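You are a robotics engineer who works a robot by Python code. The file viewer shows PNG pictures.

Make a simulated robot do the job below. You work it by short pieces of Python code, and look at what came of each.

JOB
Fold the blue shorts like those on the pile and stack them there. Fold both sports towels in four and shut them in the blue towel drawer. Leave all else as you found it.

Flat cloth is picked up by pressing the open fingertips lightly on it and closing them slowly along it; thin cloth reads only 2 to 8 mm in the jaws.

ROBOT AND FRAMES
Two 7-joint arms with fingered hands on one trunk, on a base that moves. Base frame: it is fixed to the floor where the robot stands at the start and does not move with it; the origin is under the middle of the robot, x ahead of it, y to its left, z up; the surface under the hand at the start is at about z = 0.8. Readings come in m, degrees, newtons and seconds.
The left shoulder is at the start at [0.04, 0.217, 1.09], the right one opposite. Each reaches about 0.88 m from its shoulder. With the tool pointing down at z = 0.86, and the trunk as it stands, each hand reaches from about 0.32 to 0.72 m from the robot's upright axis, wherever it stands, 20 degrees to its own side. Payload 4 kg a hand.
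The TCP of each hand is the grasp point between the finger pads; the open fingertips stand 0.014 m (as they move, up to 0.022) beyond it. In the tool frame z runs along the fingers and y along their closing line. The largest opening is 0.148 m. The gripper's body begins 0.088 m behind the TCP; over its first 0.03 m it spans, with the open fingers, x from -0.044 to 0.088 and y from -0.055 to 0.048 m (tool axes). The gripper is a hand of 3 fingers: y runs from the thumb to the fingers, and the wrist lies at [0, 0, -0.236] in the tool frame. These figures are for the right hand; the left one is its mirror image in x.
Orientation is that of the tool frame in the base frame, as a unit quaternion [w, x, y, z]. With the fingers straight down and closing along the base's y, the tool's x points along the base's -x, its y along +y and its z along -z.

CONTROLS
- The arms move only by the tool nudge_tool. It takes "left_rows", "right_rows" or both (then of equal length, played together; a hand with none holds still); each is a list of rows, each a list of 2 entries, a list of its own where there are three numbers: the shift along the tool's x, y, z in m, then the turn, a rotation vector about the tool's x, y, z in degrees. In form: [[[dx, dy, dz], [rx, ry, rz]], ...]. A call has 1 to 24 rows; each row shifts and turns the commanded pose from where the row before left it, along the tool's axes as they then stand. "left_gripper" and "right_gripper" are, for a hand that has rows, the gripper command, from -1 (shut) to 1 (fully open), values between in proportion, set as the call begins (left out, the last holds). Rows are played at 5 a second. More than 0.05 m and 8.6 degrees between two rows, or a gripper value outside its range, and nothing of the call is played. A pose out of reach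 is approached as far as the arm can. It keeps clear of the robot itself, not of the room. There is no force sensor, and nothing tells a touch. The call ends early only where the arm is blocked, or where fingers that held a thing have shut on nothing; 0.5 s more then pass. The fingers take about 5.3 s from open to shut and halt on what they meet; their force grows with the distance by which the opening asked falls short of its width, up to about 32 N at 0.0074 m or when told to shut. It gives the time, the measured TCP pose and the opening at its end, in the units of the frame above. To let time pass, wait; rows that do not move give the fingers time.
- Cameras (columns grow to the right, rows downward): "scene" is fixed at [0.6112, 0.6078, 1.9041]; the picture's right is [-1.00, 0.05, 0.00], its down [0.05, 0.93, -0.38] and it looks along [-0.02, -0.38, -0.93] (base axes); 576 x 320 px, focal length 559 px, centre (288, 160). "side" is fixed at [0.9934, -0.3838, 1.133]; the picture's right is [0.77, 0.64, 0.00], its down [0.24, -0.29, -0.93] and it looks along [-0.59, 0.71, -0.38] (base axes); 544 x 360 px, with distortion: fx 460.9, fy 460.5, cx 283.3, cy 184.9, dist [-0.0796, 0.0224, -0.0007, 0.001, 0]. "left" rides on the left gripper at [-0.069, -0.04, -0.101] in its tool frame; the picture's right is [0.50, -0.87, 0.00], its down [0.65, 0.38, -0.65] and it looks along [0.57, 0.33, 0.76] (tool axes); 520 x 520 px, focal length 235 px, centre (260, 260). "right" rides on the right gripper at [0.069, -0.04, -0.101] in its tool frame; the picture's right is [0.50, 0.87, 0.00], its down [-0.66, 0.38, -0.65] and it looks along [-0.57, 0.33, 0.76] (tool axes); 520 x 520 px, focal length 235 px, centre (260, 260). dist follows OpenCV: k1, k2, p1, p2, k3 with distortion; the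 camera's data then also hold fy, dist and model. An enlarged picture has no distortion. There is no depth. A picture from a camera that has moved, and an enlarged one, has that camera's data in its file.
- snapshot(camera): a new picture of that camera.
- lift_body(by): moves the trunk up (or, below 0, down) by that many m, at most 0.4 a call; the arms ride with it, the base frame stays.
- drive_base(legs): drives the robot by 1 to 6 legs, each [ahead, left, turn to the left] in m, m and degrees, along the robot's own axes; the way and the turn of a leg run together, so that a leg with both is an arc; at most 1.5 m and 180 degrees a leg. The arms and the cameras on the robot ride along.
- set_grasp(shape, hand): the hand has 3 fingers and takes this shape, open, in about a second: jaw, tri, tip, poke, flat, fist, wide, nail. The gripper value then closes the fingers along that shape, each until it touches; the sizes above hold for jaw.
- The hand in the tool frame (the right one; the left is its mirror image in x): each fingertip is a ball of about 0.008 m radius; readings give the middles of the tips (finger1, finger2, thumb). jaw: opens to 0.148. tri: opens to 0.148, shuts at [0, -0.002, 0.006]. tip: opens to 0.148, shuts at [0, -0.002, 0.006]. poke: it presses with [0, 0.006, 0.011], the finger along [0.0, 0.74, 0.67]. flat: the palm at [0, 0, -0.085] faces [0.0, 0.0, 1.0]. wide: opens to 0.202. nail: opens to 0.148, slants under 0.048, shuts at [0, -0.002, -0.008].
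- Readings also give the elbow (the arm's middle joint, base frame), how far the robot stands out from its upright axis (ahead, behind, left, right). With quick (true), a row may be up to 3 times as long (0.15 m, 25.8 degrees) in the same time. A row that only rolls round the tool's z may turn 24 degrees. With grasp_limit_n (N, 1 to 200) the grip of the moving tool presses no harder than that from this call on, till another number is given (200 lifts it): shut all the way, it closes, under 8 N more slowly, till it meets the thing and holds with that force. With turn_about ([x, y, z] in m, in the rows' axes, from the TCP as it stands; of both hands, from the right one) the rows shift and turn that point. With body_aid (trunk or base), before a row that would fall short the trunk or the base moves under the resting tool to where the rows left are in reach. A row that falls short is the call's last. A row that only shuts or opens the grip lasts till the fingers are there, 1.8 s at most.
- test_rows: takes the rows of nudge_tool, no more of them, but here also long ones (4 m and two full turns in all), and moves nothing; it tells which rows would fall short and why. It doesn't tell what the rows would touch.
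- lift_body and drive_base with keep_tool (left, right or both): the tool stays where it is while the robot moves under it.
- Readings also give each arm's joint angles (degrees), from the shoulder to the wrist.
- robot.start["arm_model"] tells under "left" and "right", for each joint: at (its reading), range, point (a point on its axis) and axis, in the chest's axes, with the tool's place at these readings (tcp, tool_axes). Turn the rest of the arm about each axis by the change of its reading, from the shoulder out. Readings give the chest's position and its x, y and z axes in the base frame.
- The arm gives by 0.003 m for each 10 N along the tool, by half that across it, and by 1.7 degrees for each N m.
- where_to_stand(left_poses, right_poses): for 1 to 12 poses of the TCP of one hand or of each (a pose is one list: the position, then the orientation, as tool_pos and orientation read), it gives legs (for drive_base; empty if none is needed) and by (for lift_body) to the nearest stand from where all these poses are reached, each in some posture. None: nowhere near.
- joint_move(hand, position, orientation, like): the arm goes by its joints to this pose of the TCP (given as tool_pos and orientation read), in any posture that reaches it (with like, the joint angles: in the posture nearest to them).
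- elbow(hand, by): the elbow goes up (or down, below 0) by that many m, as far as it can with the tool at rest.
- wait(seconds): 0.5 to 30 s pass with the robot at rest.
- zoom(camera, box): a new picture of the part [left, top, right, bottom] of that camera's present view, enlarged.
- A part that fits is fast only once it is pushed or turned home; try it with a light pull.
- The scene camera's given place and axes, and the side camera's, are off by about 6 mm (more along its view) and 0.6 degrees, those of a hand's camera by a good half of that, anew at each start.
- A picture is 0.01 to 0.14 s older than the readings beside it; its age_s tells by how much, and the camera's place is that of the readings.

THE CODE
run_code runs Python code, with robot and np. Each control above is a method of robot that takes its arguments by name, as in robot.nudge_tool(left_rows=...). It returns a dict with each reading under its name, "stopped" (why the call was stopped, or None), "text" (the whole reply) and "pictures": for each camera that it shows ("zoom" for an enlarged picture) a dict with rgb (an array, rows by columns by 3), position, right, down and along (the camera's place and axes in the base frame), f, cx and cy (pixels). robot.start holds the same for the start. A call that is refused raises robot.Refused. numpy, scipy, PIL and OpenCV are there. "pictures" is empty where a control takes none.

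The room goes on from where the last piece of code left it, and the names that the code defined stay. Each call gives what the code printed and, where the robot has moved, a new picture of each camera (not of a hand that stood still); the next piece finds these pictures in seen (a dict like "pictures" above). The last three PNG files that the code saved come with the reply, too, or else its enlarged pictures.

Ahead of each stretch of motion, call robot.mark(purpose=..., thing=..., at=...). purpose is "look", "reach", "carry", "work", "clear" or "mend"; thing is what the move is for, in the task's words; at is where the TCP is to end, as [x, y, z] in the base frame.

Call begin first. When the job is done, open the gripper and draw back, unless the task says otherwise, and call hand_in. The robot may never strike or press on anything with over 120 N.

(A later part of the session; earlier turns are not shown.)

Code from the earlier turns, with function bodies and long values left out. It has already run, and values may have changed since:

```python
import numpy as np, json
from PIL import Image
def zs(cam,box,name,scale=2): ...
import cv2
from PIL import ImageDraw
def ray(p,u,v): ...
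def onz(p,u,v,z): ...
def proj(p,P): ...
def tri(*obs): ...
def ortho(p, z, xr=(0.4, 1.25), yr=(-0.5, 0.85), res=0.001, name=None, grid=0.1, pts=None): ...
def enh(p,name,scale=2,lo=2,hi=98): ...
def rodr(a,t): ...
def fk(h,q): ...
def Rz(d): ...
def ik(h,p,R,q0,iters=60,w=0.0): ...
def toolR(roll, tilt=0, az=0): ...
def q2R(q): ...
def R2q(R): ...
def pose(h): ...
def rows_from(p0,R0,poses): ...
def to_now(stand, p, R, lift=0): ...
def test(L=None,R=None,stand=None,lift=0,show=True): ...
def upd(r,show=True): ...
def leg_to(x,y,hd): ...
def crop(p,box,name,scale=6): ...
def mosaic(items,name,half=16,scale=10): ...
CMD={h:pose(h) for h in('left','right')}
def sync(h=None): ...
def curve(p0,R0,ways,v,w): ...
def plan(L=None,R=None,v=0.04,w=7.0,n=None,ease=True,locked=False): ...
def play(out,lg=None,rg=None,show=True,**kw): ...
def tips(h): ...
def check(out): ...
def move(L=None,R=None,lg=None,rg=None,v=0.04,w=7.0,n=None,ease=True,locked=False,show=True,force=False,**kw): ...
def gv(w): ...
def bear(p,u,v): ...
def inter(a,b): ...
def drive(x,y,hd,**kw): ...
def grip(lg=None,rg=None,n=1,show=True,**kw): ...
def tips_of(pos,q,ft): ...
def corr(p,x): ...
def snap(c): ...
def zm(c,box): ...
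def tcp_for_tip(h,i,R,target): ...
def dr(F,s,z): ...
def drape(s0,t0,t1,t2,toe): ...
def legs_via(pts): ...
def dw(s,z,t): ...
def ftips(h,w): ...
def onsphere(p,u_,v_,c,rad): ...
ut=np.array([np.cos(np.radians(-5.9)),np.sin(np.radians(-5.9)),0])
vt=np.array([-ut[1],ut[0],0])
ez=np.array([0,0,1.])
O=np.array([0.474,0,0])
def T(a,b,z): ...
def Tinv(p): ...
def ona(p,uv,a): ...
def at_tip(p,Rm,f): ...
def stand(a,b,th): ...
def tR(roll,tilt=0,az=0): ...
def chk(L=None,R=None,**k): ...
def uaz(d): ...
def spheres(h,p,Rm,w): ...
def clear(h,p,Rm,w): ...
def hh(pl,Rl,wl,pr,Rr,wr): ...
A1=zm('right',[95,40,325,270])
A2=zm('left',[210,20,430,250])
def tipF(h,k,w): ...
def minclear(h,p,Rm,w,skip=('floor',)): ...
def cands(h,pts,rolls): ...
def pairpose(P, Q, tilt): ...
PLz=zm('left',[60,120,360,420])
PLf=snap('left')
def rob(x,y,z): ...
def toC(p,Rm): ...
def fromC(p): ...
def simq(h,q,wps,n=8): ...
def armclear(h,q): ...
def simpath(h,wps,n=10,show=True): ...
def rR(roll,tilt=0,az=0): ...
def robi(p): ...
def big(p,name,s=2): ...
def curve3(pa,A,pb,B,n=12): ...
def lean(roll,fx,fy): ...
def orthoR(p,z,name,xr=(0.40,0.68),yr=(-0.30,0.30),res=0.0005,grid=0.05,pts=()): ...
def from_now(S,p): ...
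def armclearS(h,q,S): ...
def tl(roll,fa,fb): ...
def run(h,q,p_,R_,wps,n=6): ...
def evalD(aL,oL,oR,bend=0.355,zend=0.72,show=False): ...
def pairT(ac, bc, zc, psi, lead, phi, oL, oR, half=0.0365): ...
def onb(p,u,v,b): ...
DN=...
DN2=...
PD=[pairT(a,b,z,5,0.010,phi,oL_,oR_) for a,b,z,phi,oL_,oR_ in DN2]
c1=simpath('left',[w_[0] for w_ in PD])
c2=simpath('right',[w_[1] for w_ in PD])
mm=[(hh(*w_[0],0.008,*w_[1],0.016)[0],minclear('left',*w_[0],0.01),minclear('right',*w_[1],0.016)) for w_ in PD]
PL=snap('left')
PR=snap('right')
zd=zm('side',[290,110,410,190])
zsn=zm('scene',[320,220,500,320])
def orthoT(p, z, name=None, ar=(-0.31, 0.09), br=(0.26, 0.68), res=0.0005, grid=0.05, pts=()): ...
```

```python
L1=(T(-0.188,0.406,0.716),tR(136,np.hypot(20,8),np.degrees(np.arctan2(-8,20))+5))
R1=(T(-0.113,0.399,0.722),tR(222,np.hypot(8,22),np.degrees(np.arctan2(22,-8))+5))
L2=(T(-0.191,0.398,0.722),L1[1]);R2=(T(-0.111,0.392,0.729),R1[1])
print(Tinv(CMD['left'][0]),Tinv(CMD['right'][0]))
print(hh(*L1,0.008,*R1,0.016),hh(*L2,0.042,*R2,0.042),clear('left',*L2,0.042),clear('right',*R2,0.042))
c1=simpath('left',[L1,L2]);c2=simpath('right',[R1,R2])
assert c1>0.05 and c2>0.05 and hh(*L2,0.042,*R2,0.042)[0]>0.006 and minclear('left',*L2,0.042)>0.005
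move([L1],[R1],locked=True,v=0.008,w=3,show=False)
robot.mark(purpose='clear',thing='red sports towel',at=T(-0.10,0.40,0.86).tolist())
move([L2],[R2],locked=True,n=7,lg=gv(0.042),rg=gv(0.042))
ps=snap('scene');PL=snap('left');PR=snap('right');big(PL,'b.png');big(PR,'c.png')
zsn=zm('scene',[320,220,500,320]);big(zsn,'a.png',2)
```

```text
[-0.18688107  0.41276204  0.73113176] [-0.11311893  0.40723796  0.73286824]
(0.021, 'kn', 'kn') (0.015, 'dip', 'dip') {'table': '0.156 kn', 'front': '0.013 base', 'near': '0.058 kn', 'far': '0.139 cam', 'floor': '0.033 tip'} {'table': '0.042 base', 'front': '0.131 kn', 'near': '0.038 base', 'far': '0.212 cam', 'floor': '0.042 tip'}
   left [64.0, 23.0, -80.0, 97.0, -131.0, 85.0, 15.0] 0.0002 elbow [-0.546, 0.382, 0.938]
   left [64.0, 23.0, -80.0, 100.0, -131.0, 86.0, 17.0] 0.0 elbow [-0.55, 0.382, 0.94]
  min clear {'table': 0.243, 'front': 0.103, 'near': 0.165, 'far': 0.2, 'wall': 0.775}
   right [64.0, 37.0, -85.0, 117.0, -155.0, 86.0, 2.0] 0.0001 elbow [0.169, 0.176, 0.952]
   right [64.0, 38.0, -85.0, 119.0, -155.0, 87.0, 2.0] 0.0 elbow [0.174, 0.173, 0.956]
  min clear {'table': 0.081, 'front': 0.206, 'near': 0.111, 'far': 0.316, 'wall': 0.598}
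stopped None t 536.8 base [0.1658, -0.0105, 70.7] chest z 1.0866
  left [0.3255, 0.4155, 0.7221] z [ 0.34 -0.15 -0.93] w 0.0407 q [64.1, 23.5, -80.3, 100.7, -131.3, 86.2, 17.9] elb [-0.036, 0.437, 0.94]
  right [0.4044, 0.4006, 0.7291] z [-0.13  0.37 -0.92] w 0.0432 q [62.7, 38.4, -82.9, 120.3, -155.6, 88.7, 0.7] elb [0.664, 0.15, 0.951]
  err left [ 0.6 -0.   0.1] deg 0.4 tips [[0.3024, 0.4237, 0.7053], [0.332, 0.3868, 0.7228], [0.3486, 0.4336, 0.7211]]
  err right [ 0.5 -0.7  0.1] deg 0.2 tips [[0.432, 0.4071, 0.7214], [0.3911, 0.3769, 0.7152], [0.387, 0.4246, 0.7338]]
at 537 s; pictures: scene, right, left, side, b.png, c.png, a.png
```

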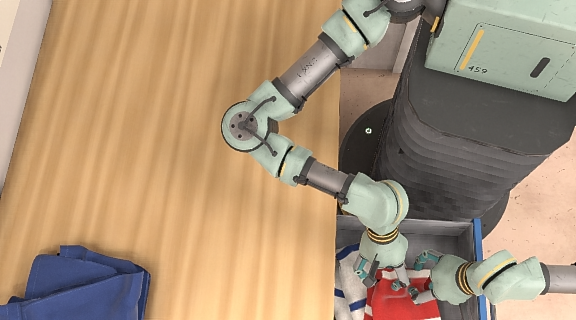

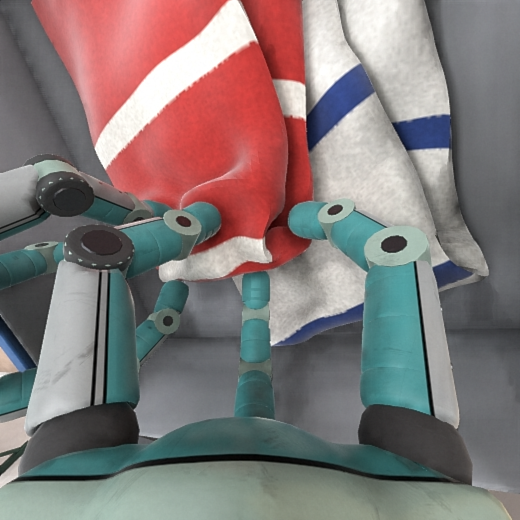

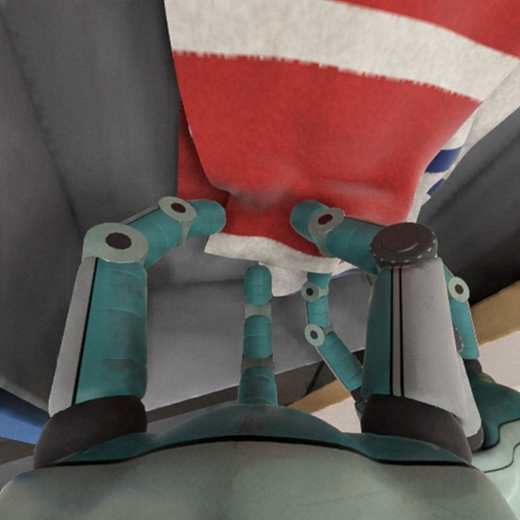

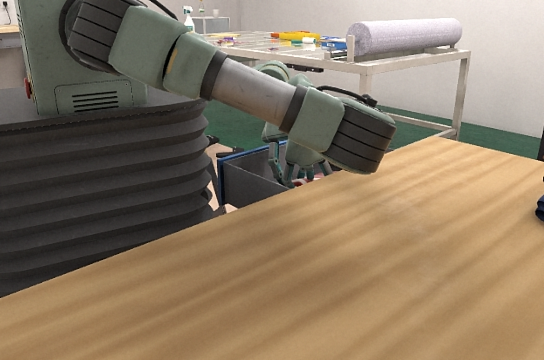

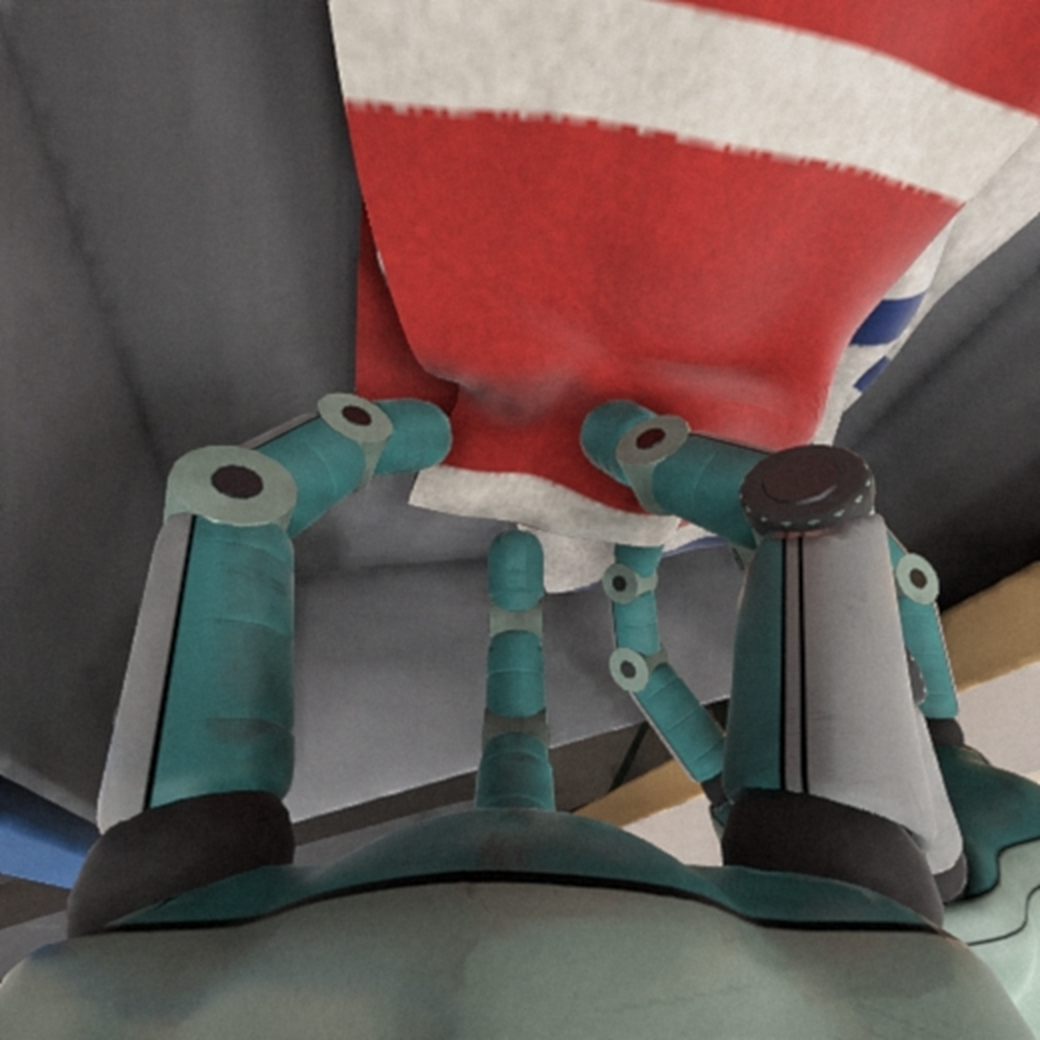

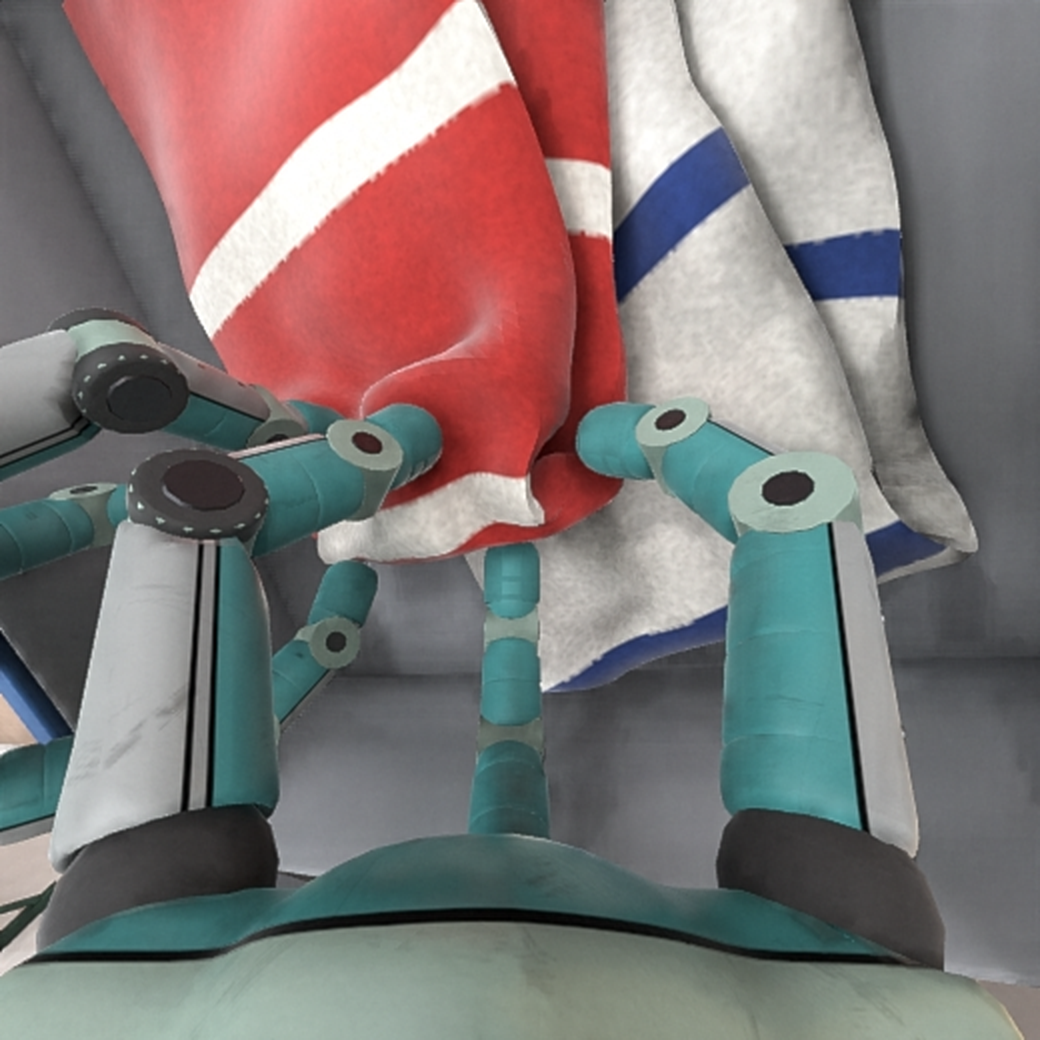

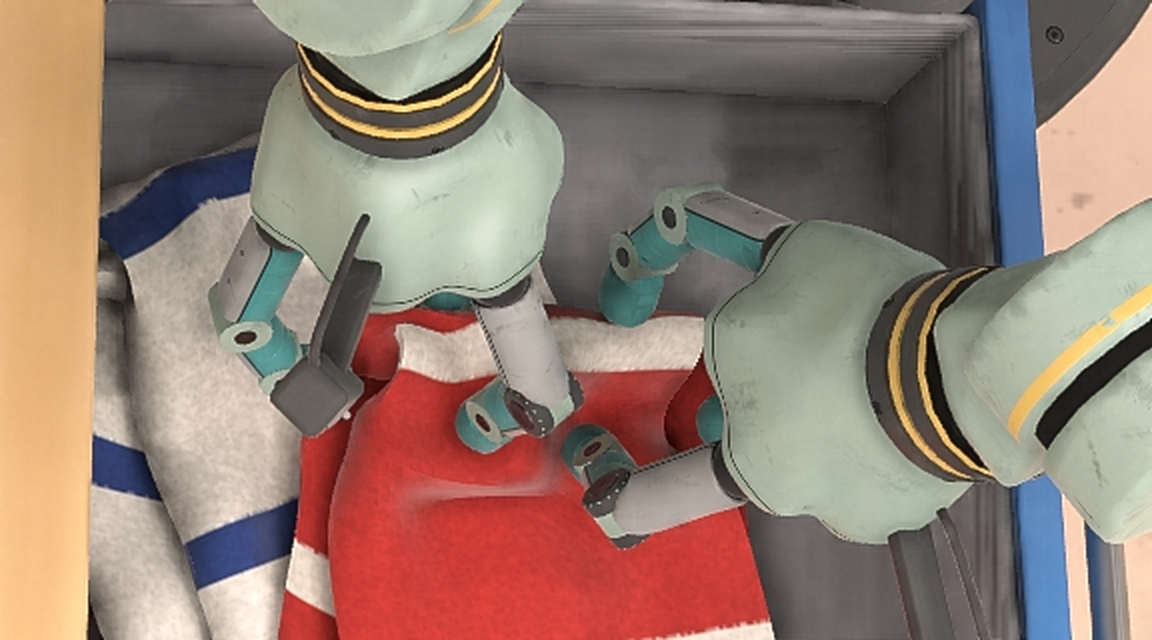

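```python
Lw=[(T(-0.196,0.392,0.755),L1[1]),(T(-0.215,0.42,0.82),tl(128,22,-2)),(T(-0.245,0.47,0.875),tl(115,26,4))]
Rw=[(T(-0.109,0.386,0.762),R1[1]),(T(-0.10,0.41,0.83),tl(220,-10,22)),(T(-0.085,0.46,0.90),tl(215,-10,20))]
c1=simpath('left',Lw);c2=simpath('right',Rw)
mm=[(hh(*a,0.042,*b,0.042)[0],minclear('left',*a,0.042),minclear('right',*b,0.042)) for a,b in zip(Lw,Rw)];print(mm)
assert c1>0.05 and c2>0.05 and np.min(mm)>0.008
move(Lw,Rw,locked=True,v=0.022,w=5)
ps=snap('scene');PL=snap('left');PR=snap('right');big(PL,'b.png');big(PR,'c.png')
a_=orthoT(PL,0.69);b_=orthoT(PR,0.69);im=Image.new('RGB',(1600,840));im.paste(a_,(0,0));im.paste(b_,(800,0));im.save('a.png')
```

```text
left [67.0, 25.0, -79.0, 104.0, -130.0, 89.0, 19.0] 0.0001 elbow [-0.556, 0.388, 0.958]
   left [74.0, 29.0, -78.0, 108.0, -127.0, 91.0, 11.0] 0.0002 elbow [-0.579, 0.399, 1.004]
   left [80.0, 35.0, -76.0, 107.0, -122.0, 88.0, -7.0] 0.0 elbow [-0.617, 0.395, 1.04]
  min clear {'table': 0.25, 'front': 0.112, 'near': 0.167, 'far': 0.227, 'wall': 0.775}
   right [66.0, 39.0, -82.0, 123.0, -153.0, 92.0, 1.0] 0.0001 elbow [0.179, 0.174, 0.968]
   right [74.0, 39.0, -78.0, 121.0, -145.0, 97.0, -2.0] 0.0002 elbow [0.182, 0.188, 1.009]
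   right [83.0, 35.0, -74.0, 108.0, -135.0, 101.0, -9.0] 0.0 elbow [0.169, 0.211, 1.056]
  min clear {'table': 0.083, 'front': 0.215, 'near': 0.124, 'far': 0.327, 'wall': 0.6}
[(0.021, 0.014, 0.034), (0.044, 0.037, 0.056), (0.088, 0.08, 0.098)]
stopped None t 539.2 base [0.1658, -0.0105, 70.7] chest z 1.0861
  left [0.2784, 0.4933, 0.875] z [ 0.44  0.02 -0.9 ] w 0.0407 q [79.8, 35.2, -75.1, 108.3, -123.1, 88.9, -6.2] elb [-0.101, 0.457, 1.039]
  right [0.437, 0.4654, 0.9006] z [-0.13  0.35 -0.93] w 0.0432 q [83.2, 36.1, -73.8, 109.2, -134.6, 101.4, -8.3] elb [0.665, 0.19, 1.058]
  err left [-0.2  0.6  0. ] deg 0.2 tips [[0.2617, 0.5126, 0.8599], [0.2767, 0.465, 0.8671], [0.3053, 0.5028, 0.8817]]
  err right [ 0.3 -0.9  0.6] deg 0.1 tips [[0.4647, 0.4685, 0.8914], [0.4205, 0.4428, 0.8883], [0.4227, 0.4914, 0.9051]]
at 539 s; pictures: scene, right, left, side, b.png, c.png, a.png
```

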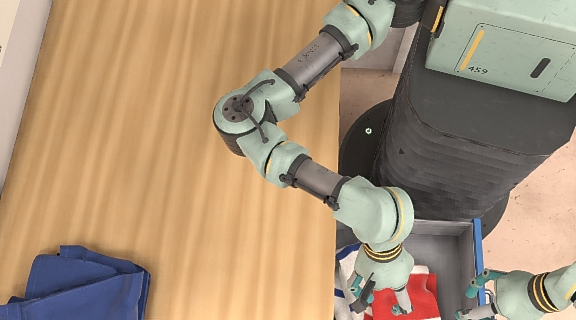

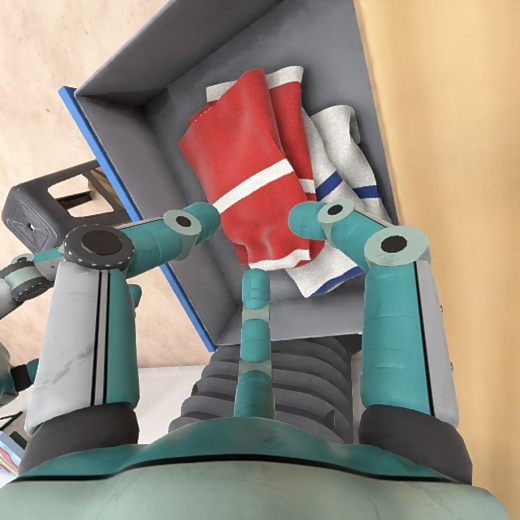

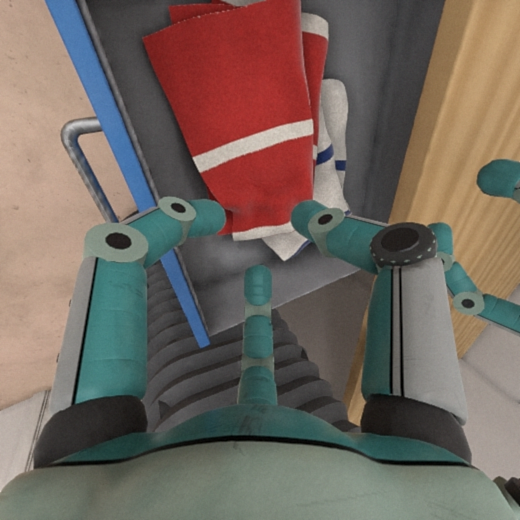

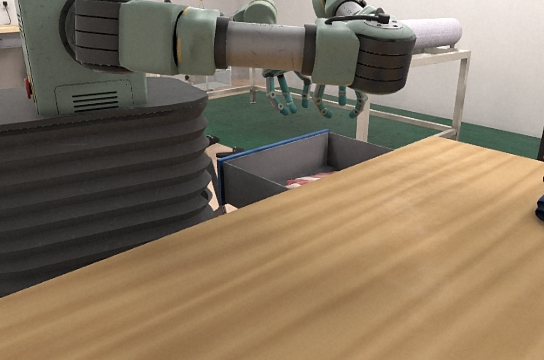

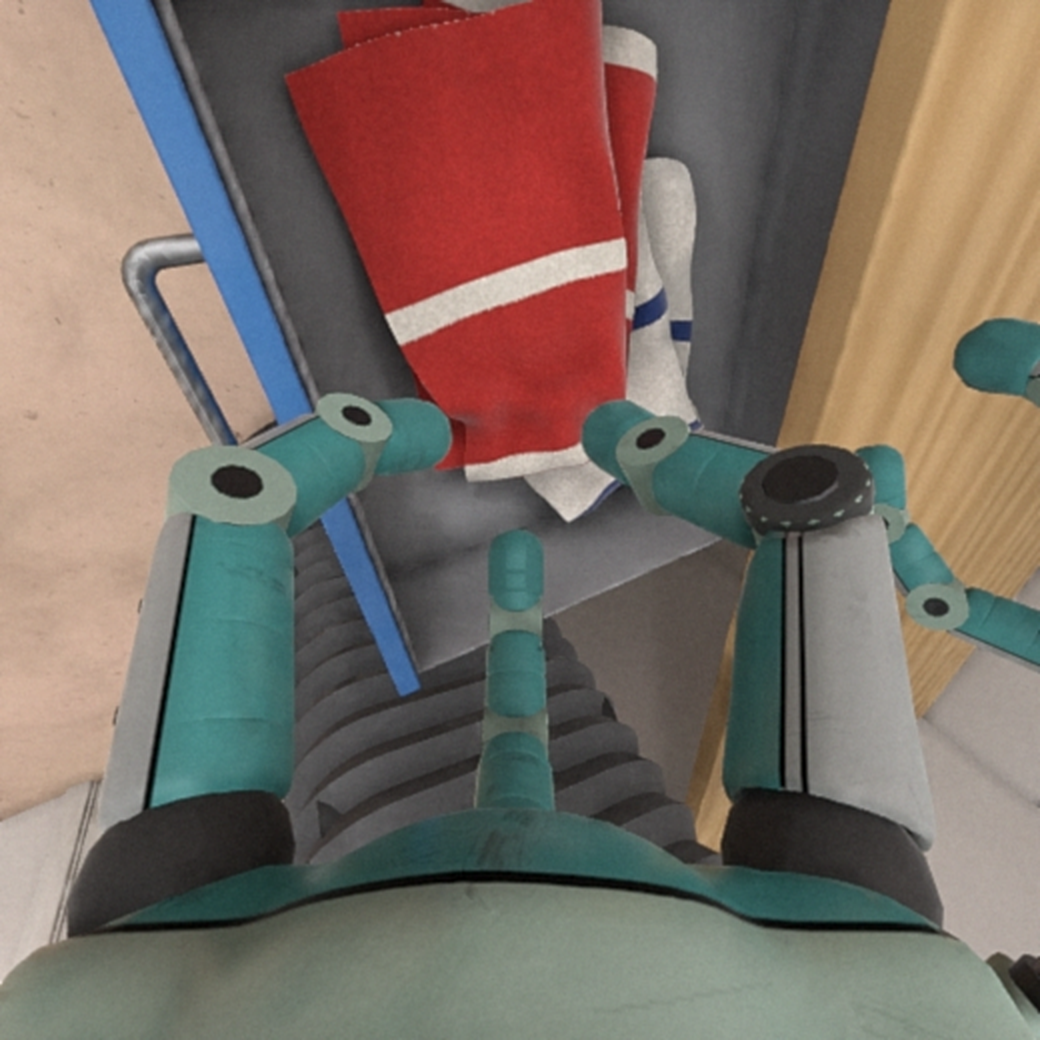

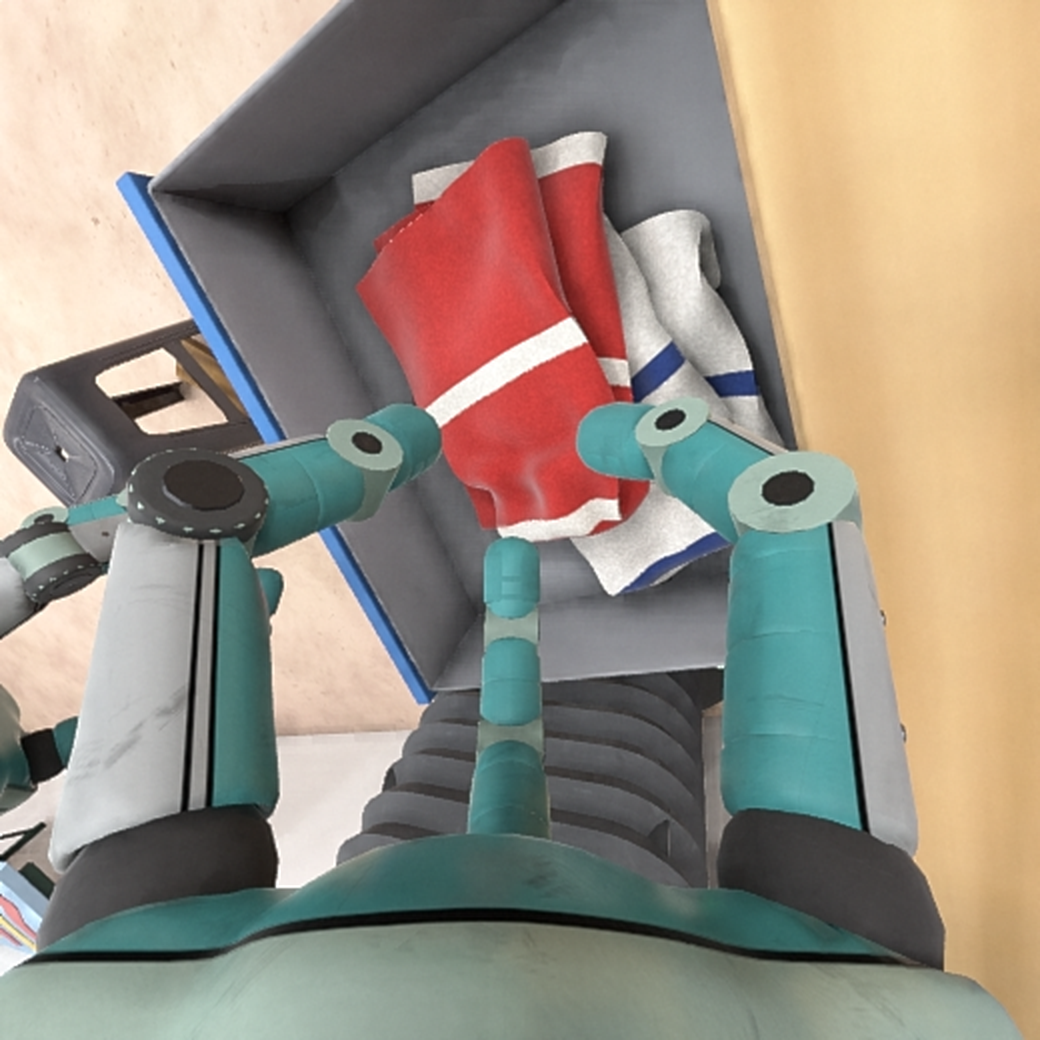

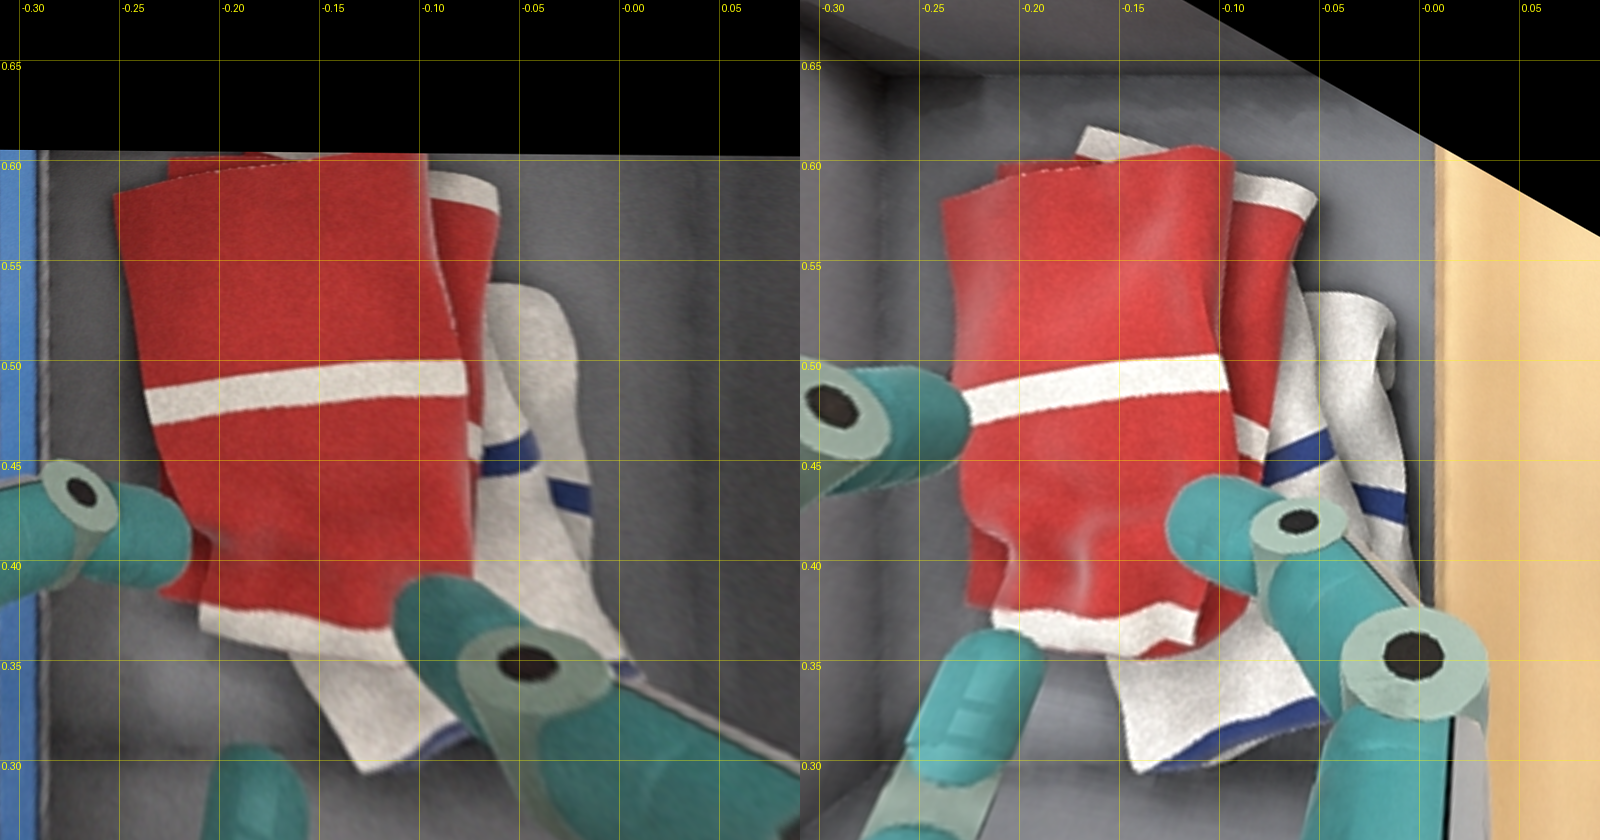

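```python
zr=zm('right',[160,50,420,310]);big(zr,'a.png',2)
zl=zm('left',[120,0,390,270]);big(zl,'b.png',2)
zp=zm('scene',[0,220,180,320]);big(zp,'c.png',2)
for nme,obs in [('red outer corner',[(PL,286/2,75/2),(PR,357/2,287/2)]),('red inner corner',[(PL,339/2,13/2),(PR,374/2,241/2)]),('stripe +a far',[(PL,626/2,239/2),(PR,571/2,316/2)]),('stripe -a far',[(PL,386/2,315/2),(PR,425/2,407/2)]),('bottom band',[(PL,657/2,78/2),(PR,603/2,165/2)]),('fold band -a',[(PL,468/2,480/2),(PR,502/2,541/2)]),('wt fold corner',[(PL,569/2,521/2),(PR,612/2,595/2)]),('wt stripe',[(PL,665/2,300/2),(PR,679/2,353/2)]),('wt bottom end',[(PL,680/2,163/2),(PR,700/2,213/2)])]:
    X,r_=tri(*obs);print(nme,Tinv(X).round(3),np.round(r_,4))
```

```text
red outer corner [-0.25   0.585  0.67 ] [0.0006 0.0006]
red inner corner [-0.221  0.604  0.671] [0.0002 0.0002]
stripe +a far [-0.095  0.503  0.714] [0.0002 0.0002]
stripe -a far [-0.235  0.484  0.679] [0.0014 0.0014]
bottom band [-0.057  0.572  0.685] [0.0019 0.0019]
fold band -a [-0.211  0.367  0.694] [0.002 0.002]
wt fold corner [-0.136  0.305  0.704] [0.0016 0.0016]
wt stripe [-0.045  0.458  0.693] [0.0003 0.0003]
wt bottom end [-0.014  0.531  0.66 ] [0.0027 0.0027]
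at 539 s; pictures: a.png, b.png, c.png
```

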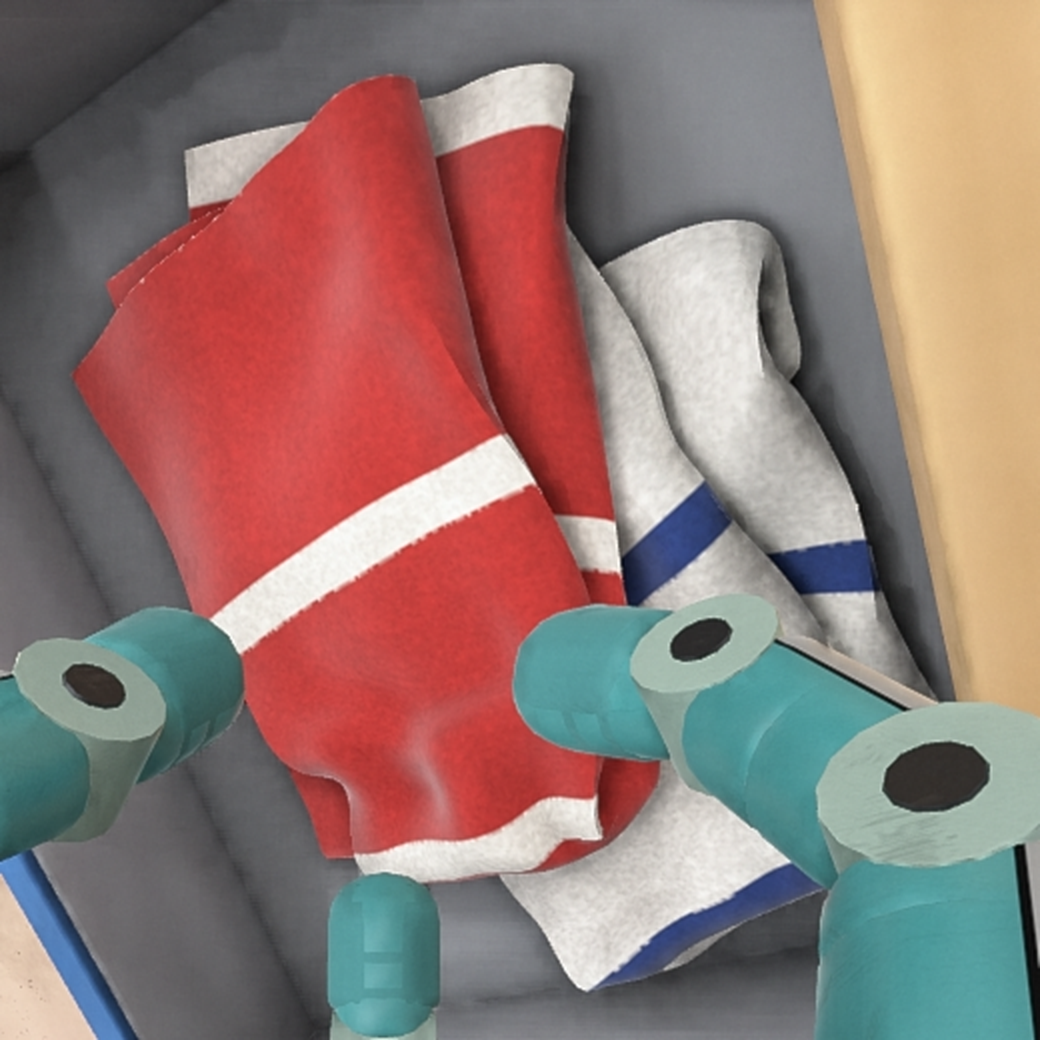

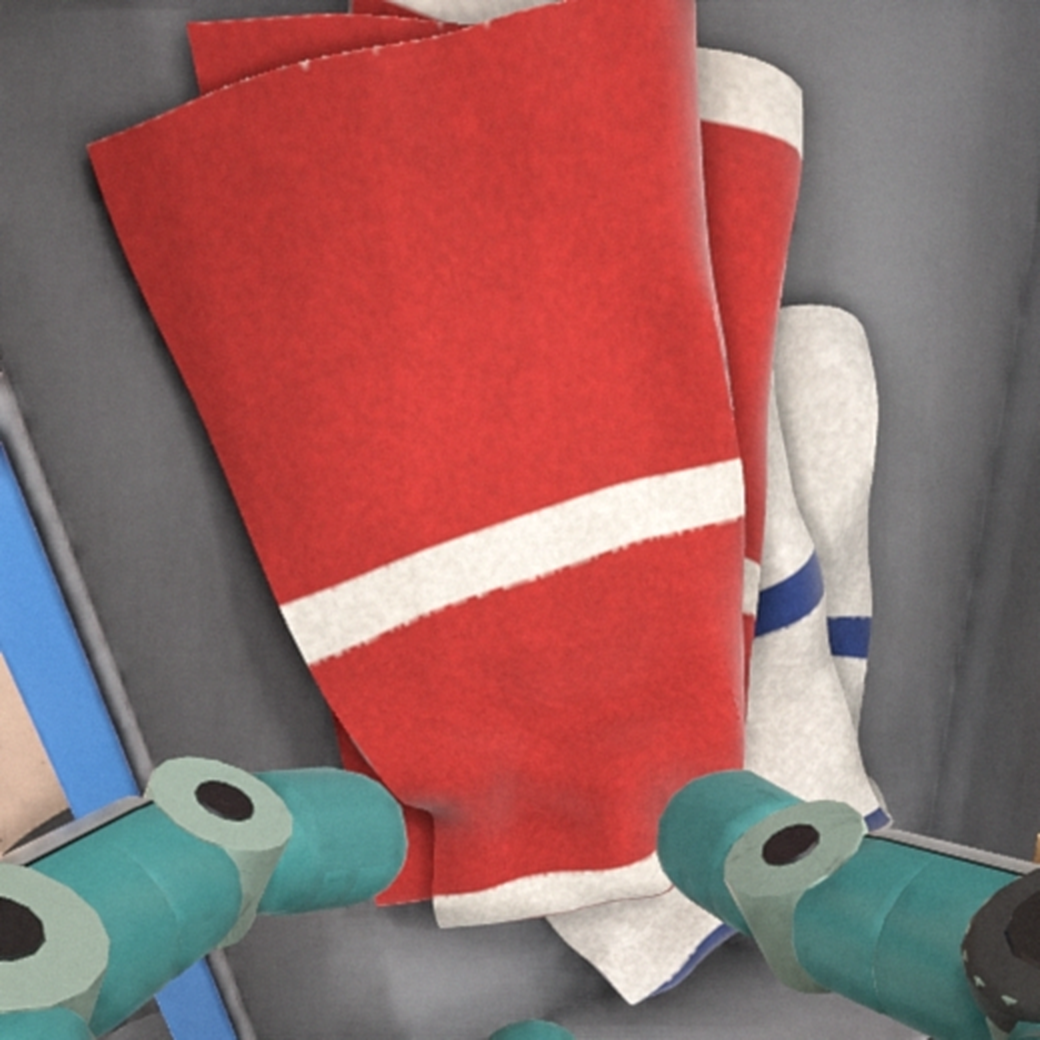

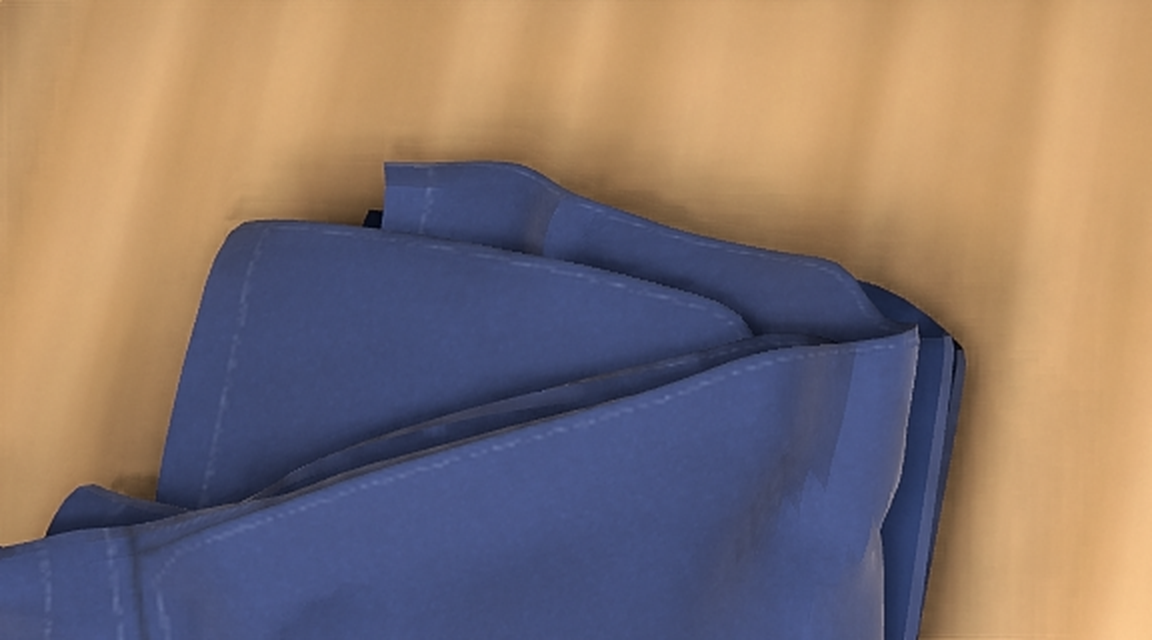

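```python
cand={k:v for k,v in globals().items() if isinstance(v,dict) and 'rgb' in v and 'position' in v}
ims=[]
for k,v in cand.items():
    uv=proj(v,T(-0.11,0.55,0.68))
    ok=np.all(np.isfinite(uv)) and 0<uv[0]<v['rgb'].shape[1] and 0<uv[1]<v['rgb'].shape[0]
    if ok:
        print(k,Tinv(v['position']).round(2),round(v['f']));im=Image.fromarray(v['rgb']).resize((390,390));ImageDraw.Draw(im).text((4,4),k,fill=(255,255,0));ims.append(im)
n=len(ims);cols=4;M=Image.new('RGB',(390*cols,390*((n+cols-1)//cols)))
for i,im in enumerate(ims): M.paste(im,(390*(i%cols),390*(i//cols)))
M.save('a.png')
import glob;print(sorted(glob.glob('*.png')))
```

```text
p3 [-0.03  0.33  1.04] 436
V1 [0.19 0.58 1.1 ] 235
sd [ 0.55 -0.33  1.13] 461
PR_tow [ 0.26 -0.19  1.23] 235
PRa [0.27 0.38 1.08] 235
ZD [ 0.55 -0.33  1.13] 1553
pd [ 0.55 -0.33  1.13] 461
pl0 [-0.03  0.33  1.04] 235
PH [-0.02  0.45  1.01] 235
PH2 [-0.16  0.54  0.81] 235
PD1 [-0.41  0.54  0.76] 235
PDs [ 0.55 -0.33  1.13] 1246
PR [-0.03  0.49  1.01] 235
A1 [-0.03  0.49  1.04] 531
A2 [-0.32  0.51  1.03] 531
p_ [ 0.22 -0.03  0.98] 235
PLz [-0.07  0.65  0.8 ] 407
PRz [0.15 0.4  1.07] 643
PLf [-0.17  0.59  0.98] 235
PL [-0.28  0.54  0.97] 235
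PRa_ [ 0.19 -0.02  1.31] 235
PRb [ 0.22 -0.03  0.98] 235
pd2 [ 0.55 -0.33  1.13] 956
zr [-0.03  0.49  1.01] 470
zd [ 0.55 -0.33  1.13] 2049
zl [-0.28  0.54  0.97] 452
['a.png', 'b.png', 'c.png']
at 539 s; pictures: none, as the robot has not moved
```

```python
big(PLz,'k1.png',2);big(PLf,'k2.png',2)
M=Image.new('RGB',(1560,780));M.paste(Image.fromarray(A1['rgb']).resize((780,780)),(0,0));M.paste(Image.fromarray(A2['rgb']).resize((780,780)),(780,0));M.save('k3.png')
```

```text
at 539 s; pictures: k1.png, k2.png, k3.png
```

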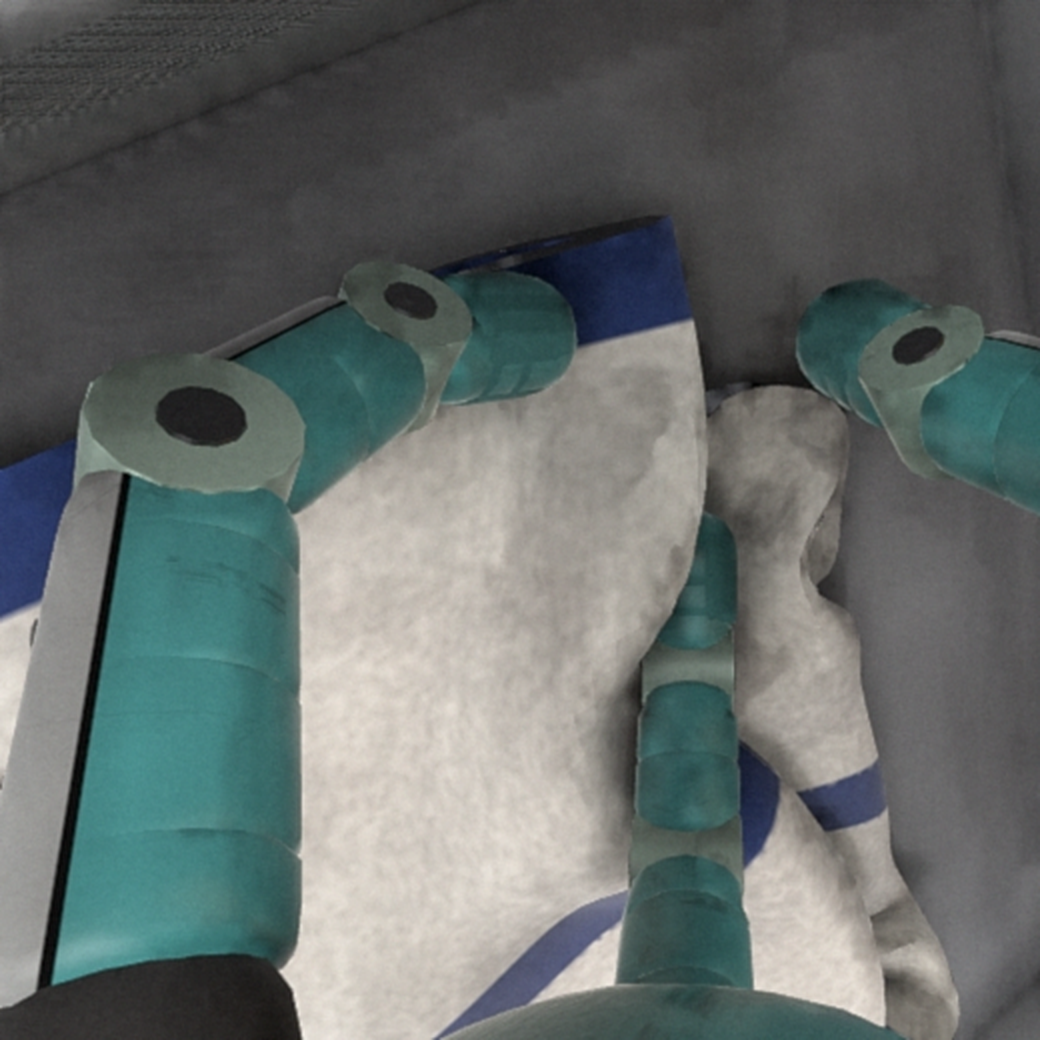

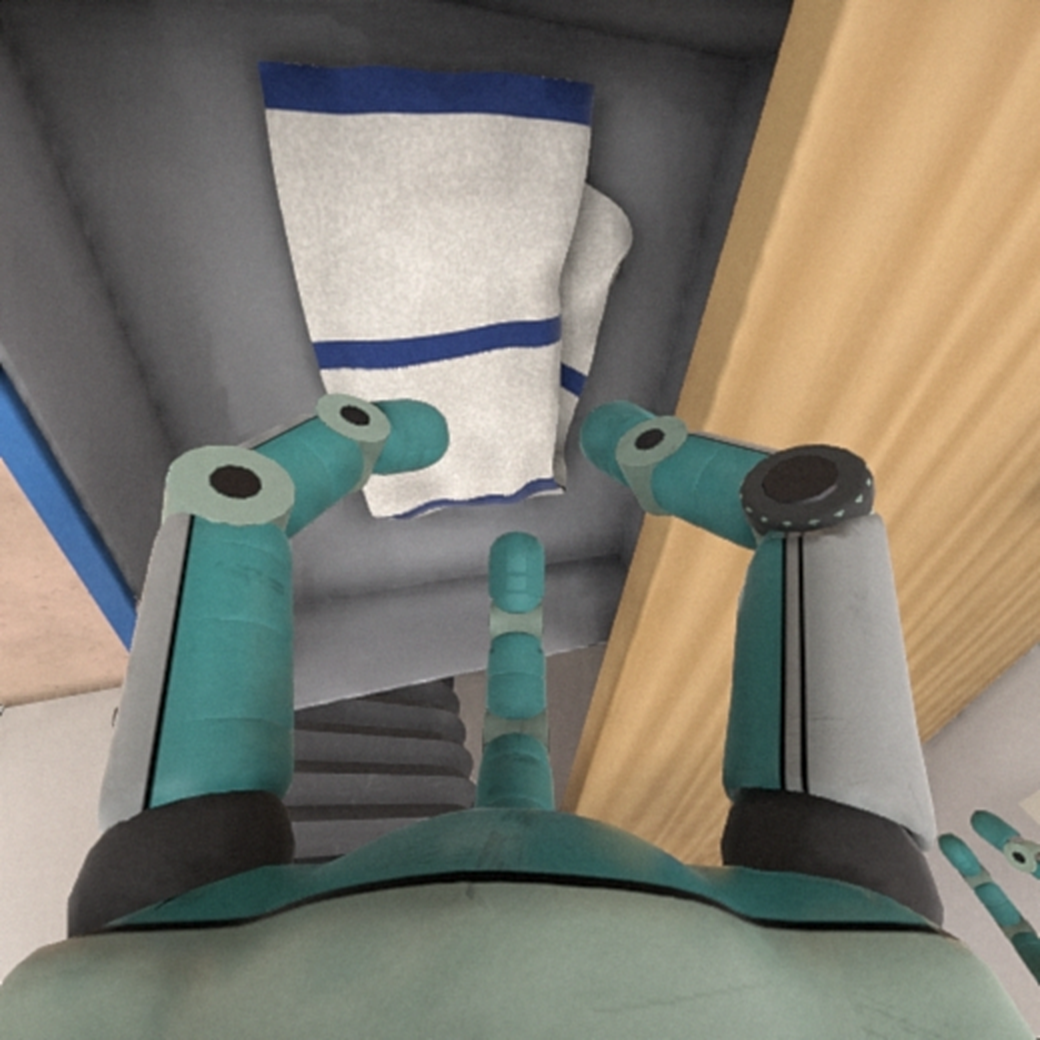

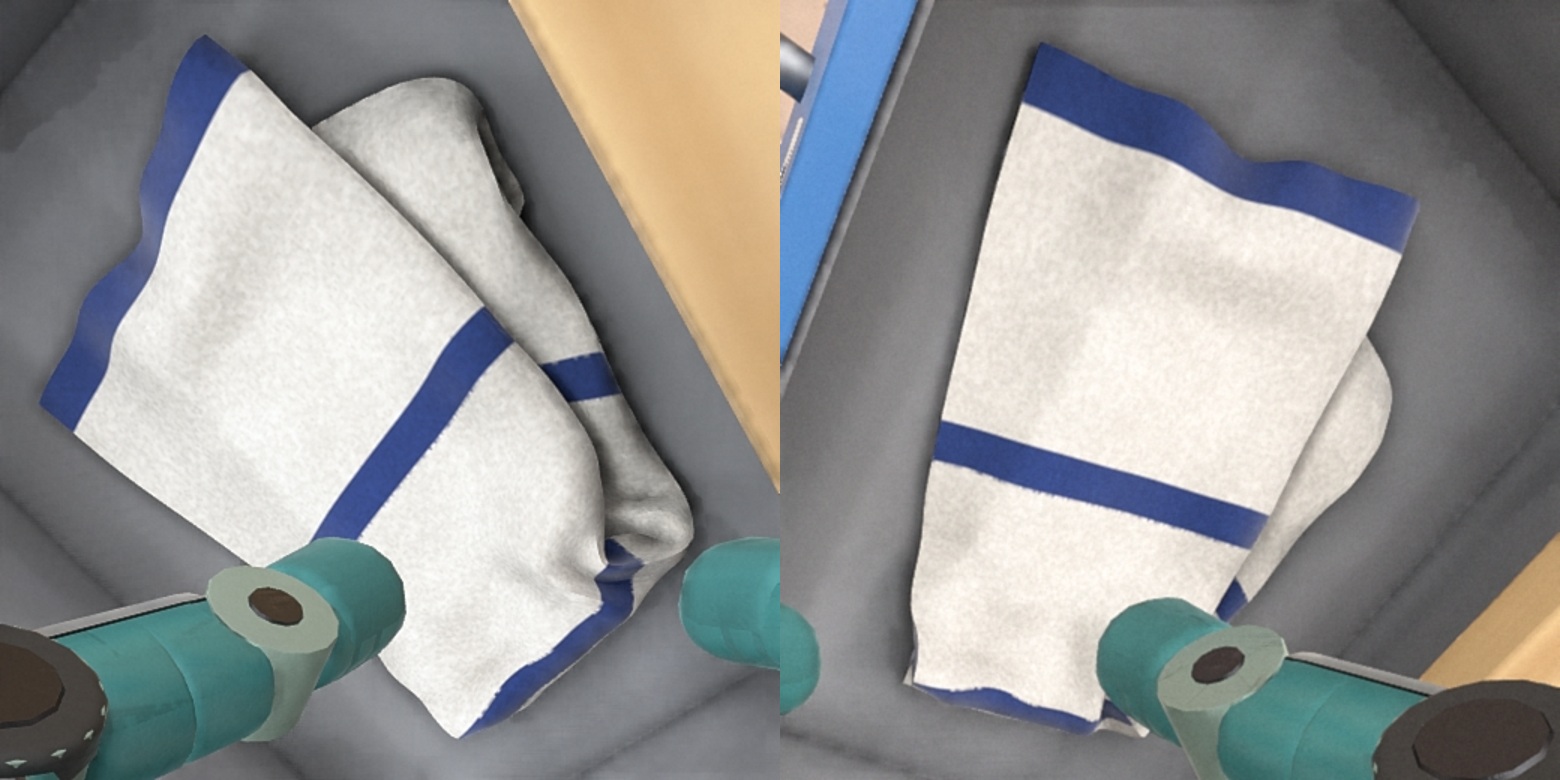

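```python
def tipsT(h,p,Rm,w): return [c.round(4).tolist() for n_,c,r_ in spheres(h,p,Rm,w) if n_=='tip']
Rp=tl(180,13,17);pp_=T(-0.152,0.362,0.700)
print(tipsT('left',pp_,Rp,0.072),clear('left',pp_,Rp,0.072))
Lw=[(T(-0.21,0.42,0.84),tl(150,18,10)),(T(-0.16,0.362,0.775),Rp)]
Rw=[(T(-0.05,0.47,0.915),tl(212,-12,18)),(T(-0.01,0.47,0.93),tl(210,-15,12))]
print(simpath('left',Lw+[(pp_,Rp)]),simpath('right',Rw))
print([hh(*a,0.072,*b,0.043) for a,b in zip(Lw,Rw)],clear('left',*Lw[-1],0.072))
r=chk(Lw+[(pp_,Rp)],Rw+[(Rw[-1][0]+[0,0,0.001],Rw[-1][1])],locked=True)
zs2=zm('scene',[330,230,480,320]);big(zs2,'a.png',2)
```

```text
[[-0.1521, 0.4058, 0.7072], [-0.1128, 0.3414, 0.6965], [-0.1871, 0.344, 0.6796]] {'table': '0.102 kn', 'front': '0.018 cam', 'near': '0.010 palm', 'far': '0.223 dip', 'floor': '0.007 tip'}
   left [77.0, 25.0, -78.0, 116.0, -143.0, 102.0, 39.0] 0.0 elbow [-0.557, 0.406, 1.015]
   left [75.0, 12.0, -92.0, 117.0, -161.0, 108.0, 84.0] 0.0003 elbow [-0.47, 0.402, 0.992]
   left [73.0, 10.0, -104.0, 110.0, -161.0, 93.0, 94.0] 0.0003 elbow [-0.459, 0.395, 0.974]
  min clear {'table': 0.177, 'front': 0.106, 'near': 0.093, 'far': 0.284, 'wall': 0.784}
   right [84.0, 38.0, -72.0, 102.0, -129.0, 101.0, -15.0] 0.0002 elbow [0.182, 0.199, 1.063]
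   right [87.0, 40.0, -72.0, 92.0, -121.0, 106.0, -25.0] 0.0 elbow [0.19, 0.191, 1.078]
  min clear {'table': 0.189, 'front': 0.363, 'near': 0.246, 'far': 0.382, 'wall': 0.613}
0.093 0.189
[(0.109, 'kn', 'dip'), (0.133, 'palm', 'dip')] {'table': '0.102 dip', 'front': '0.053 kn', 'near': '0.036 kn', 'far': '0.225 dip', 'floor': '0.082 tip'}
13 every row is in reach
at 539 s; pictures: scene, side, a.png
```

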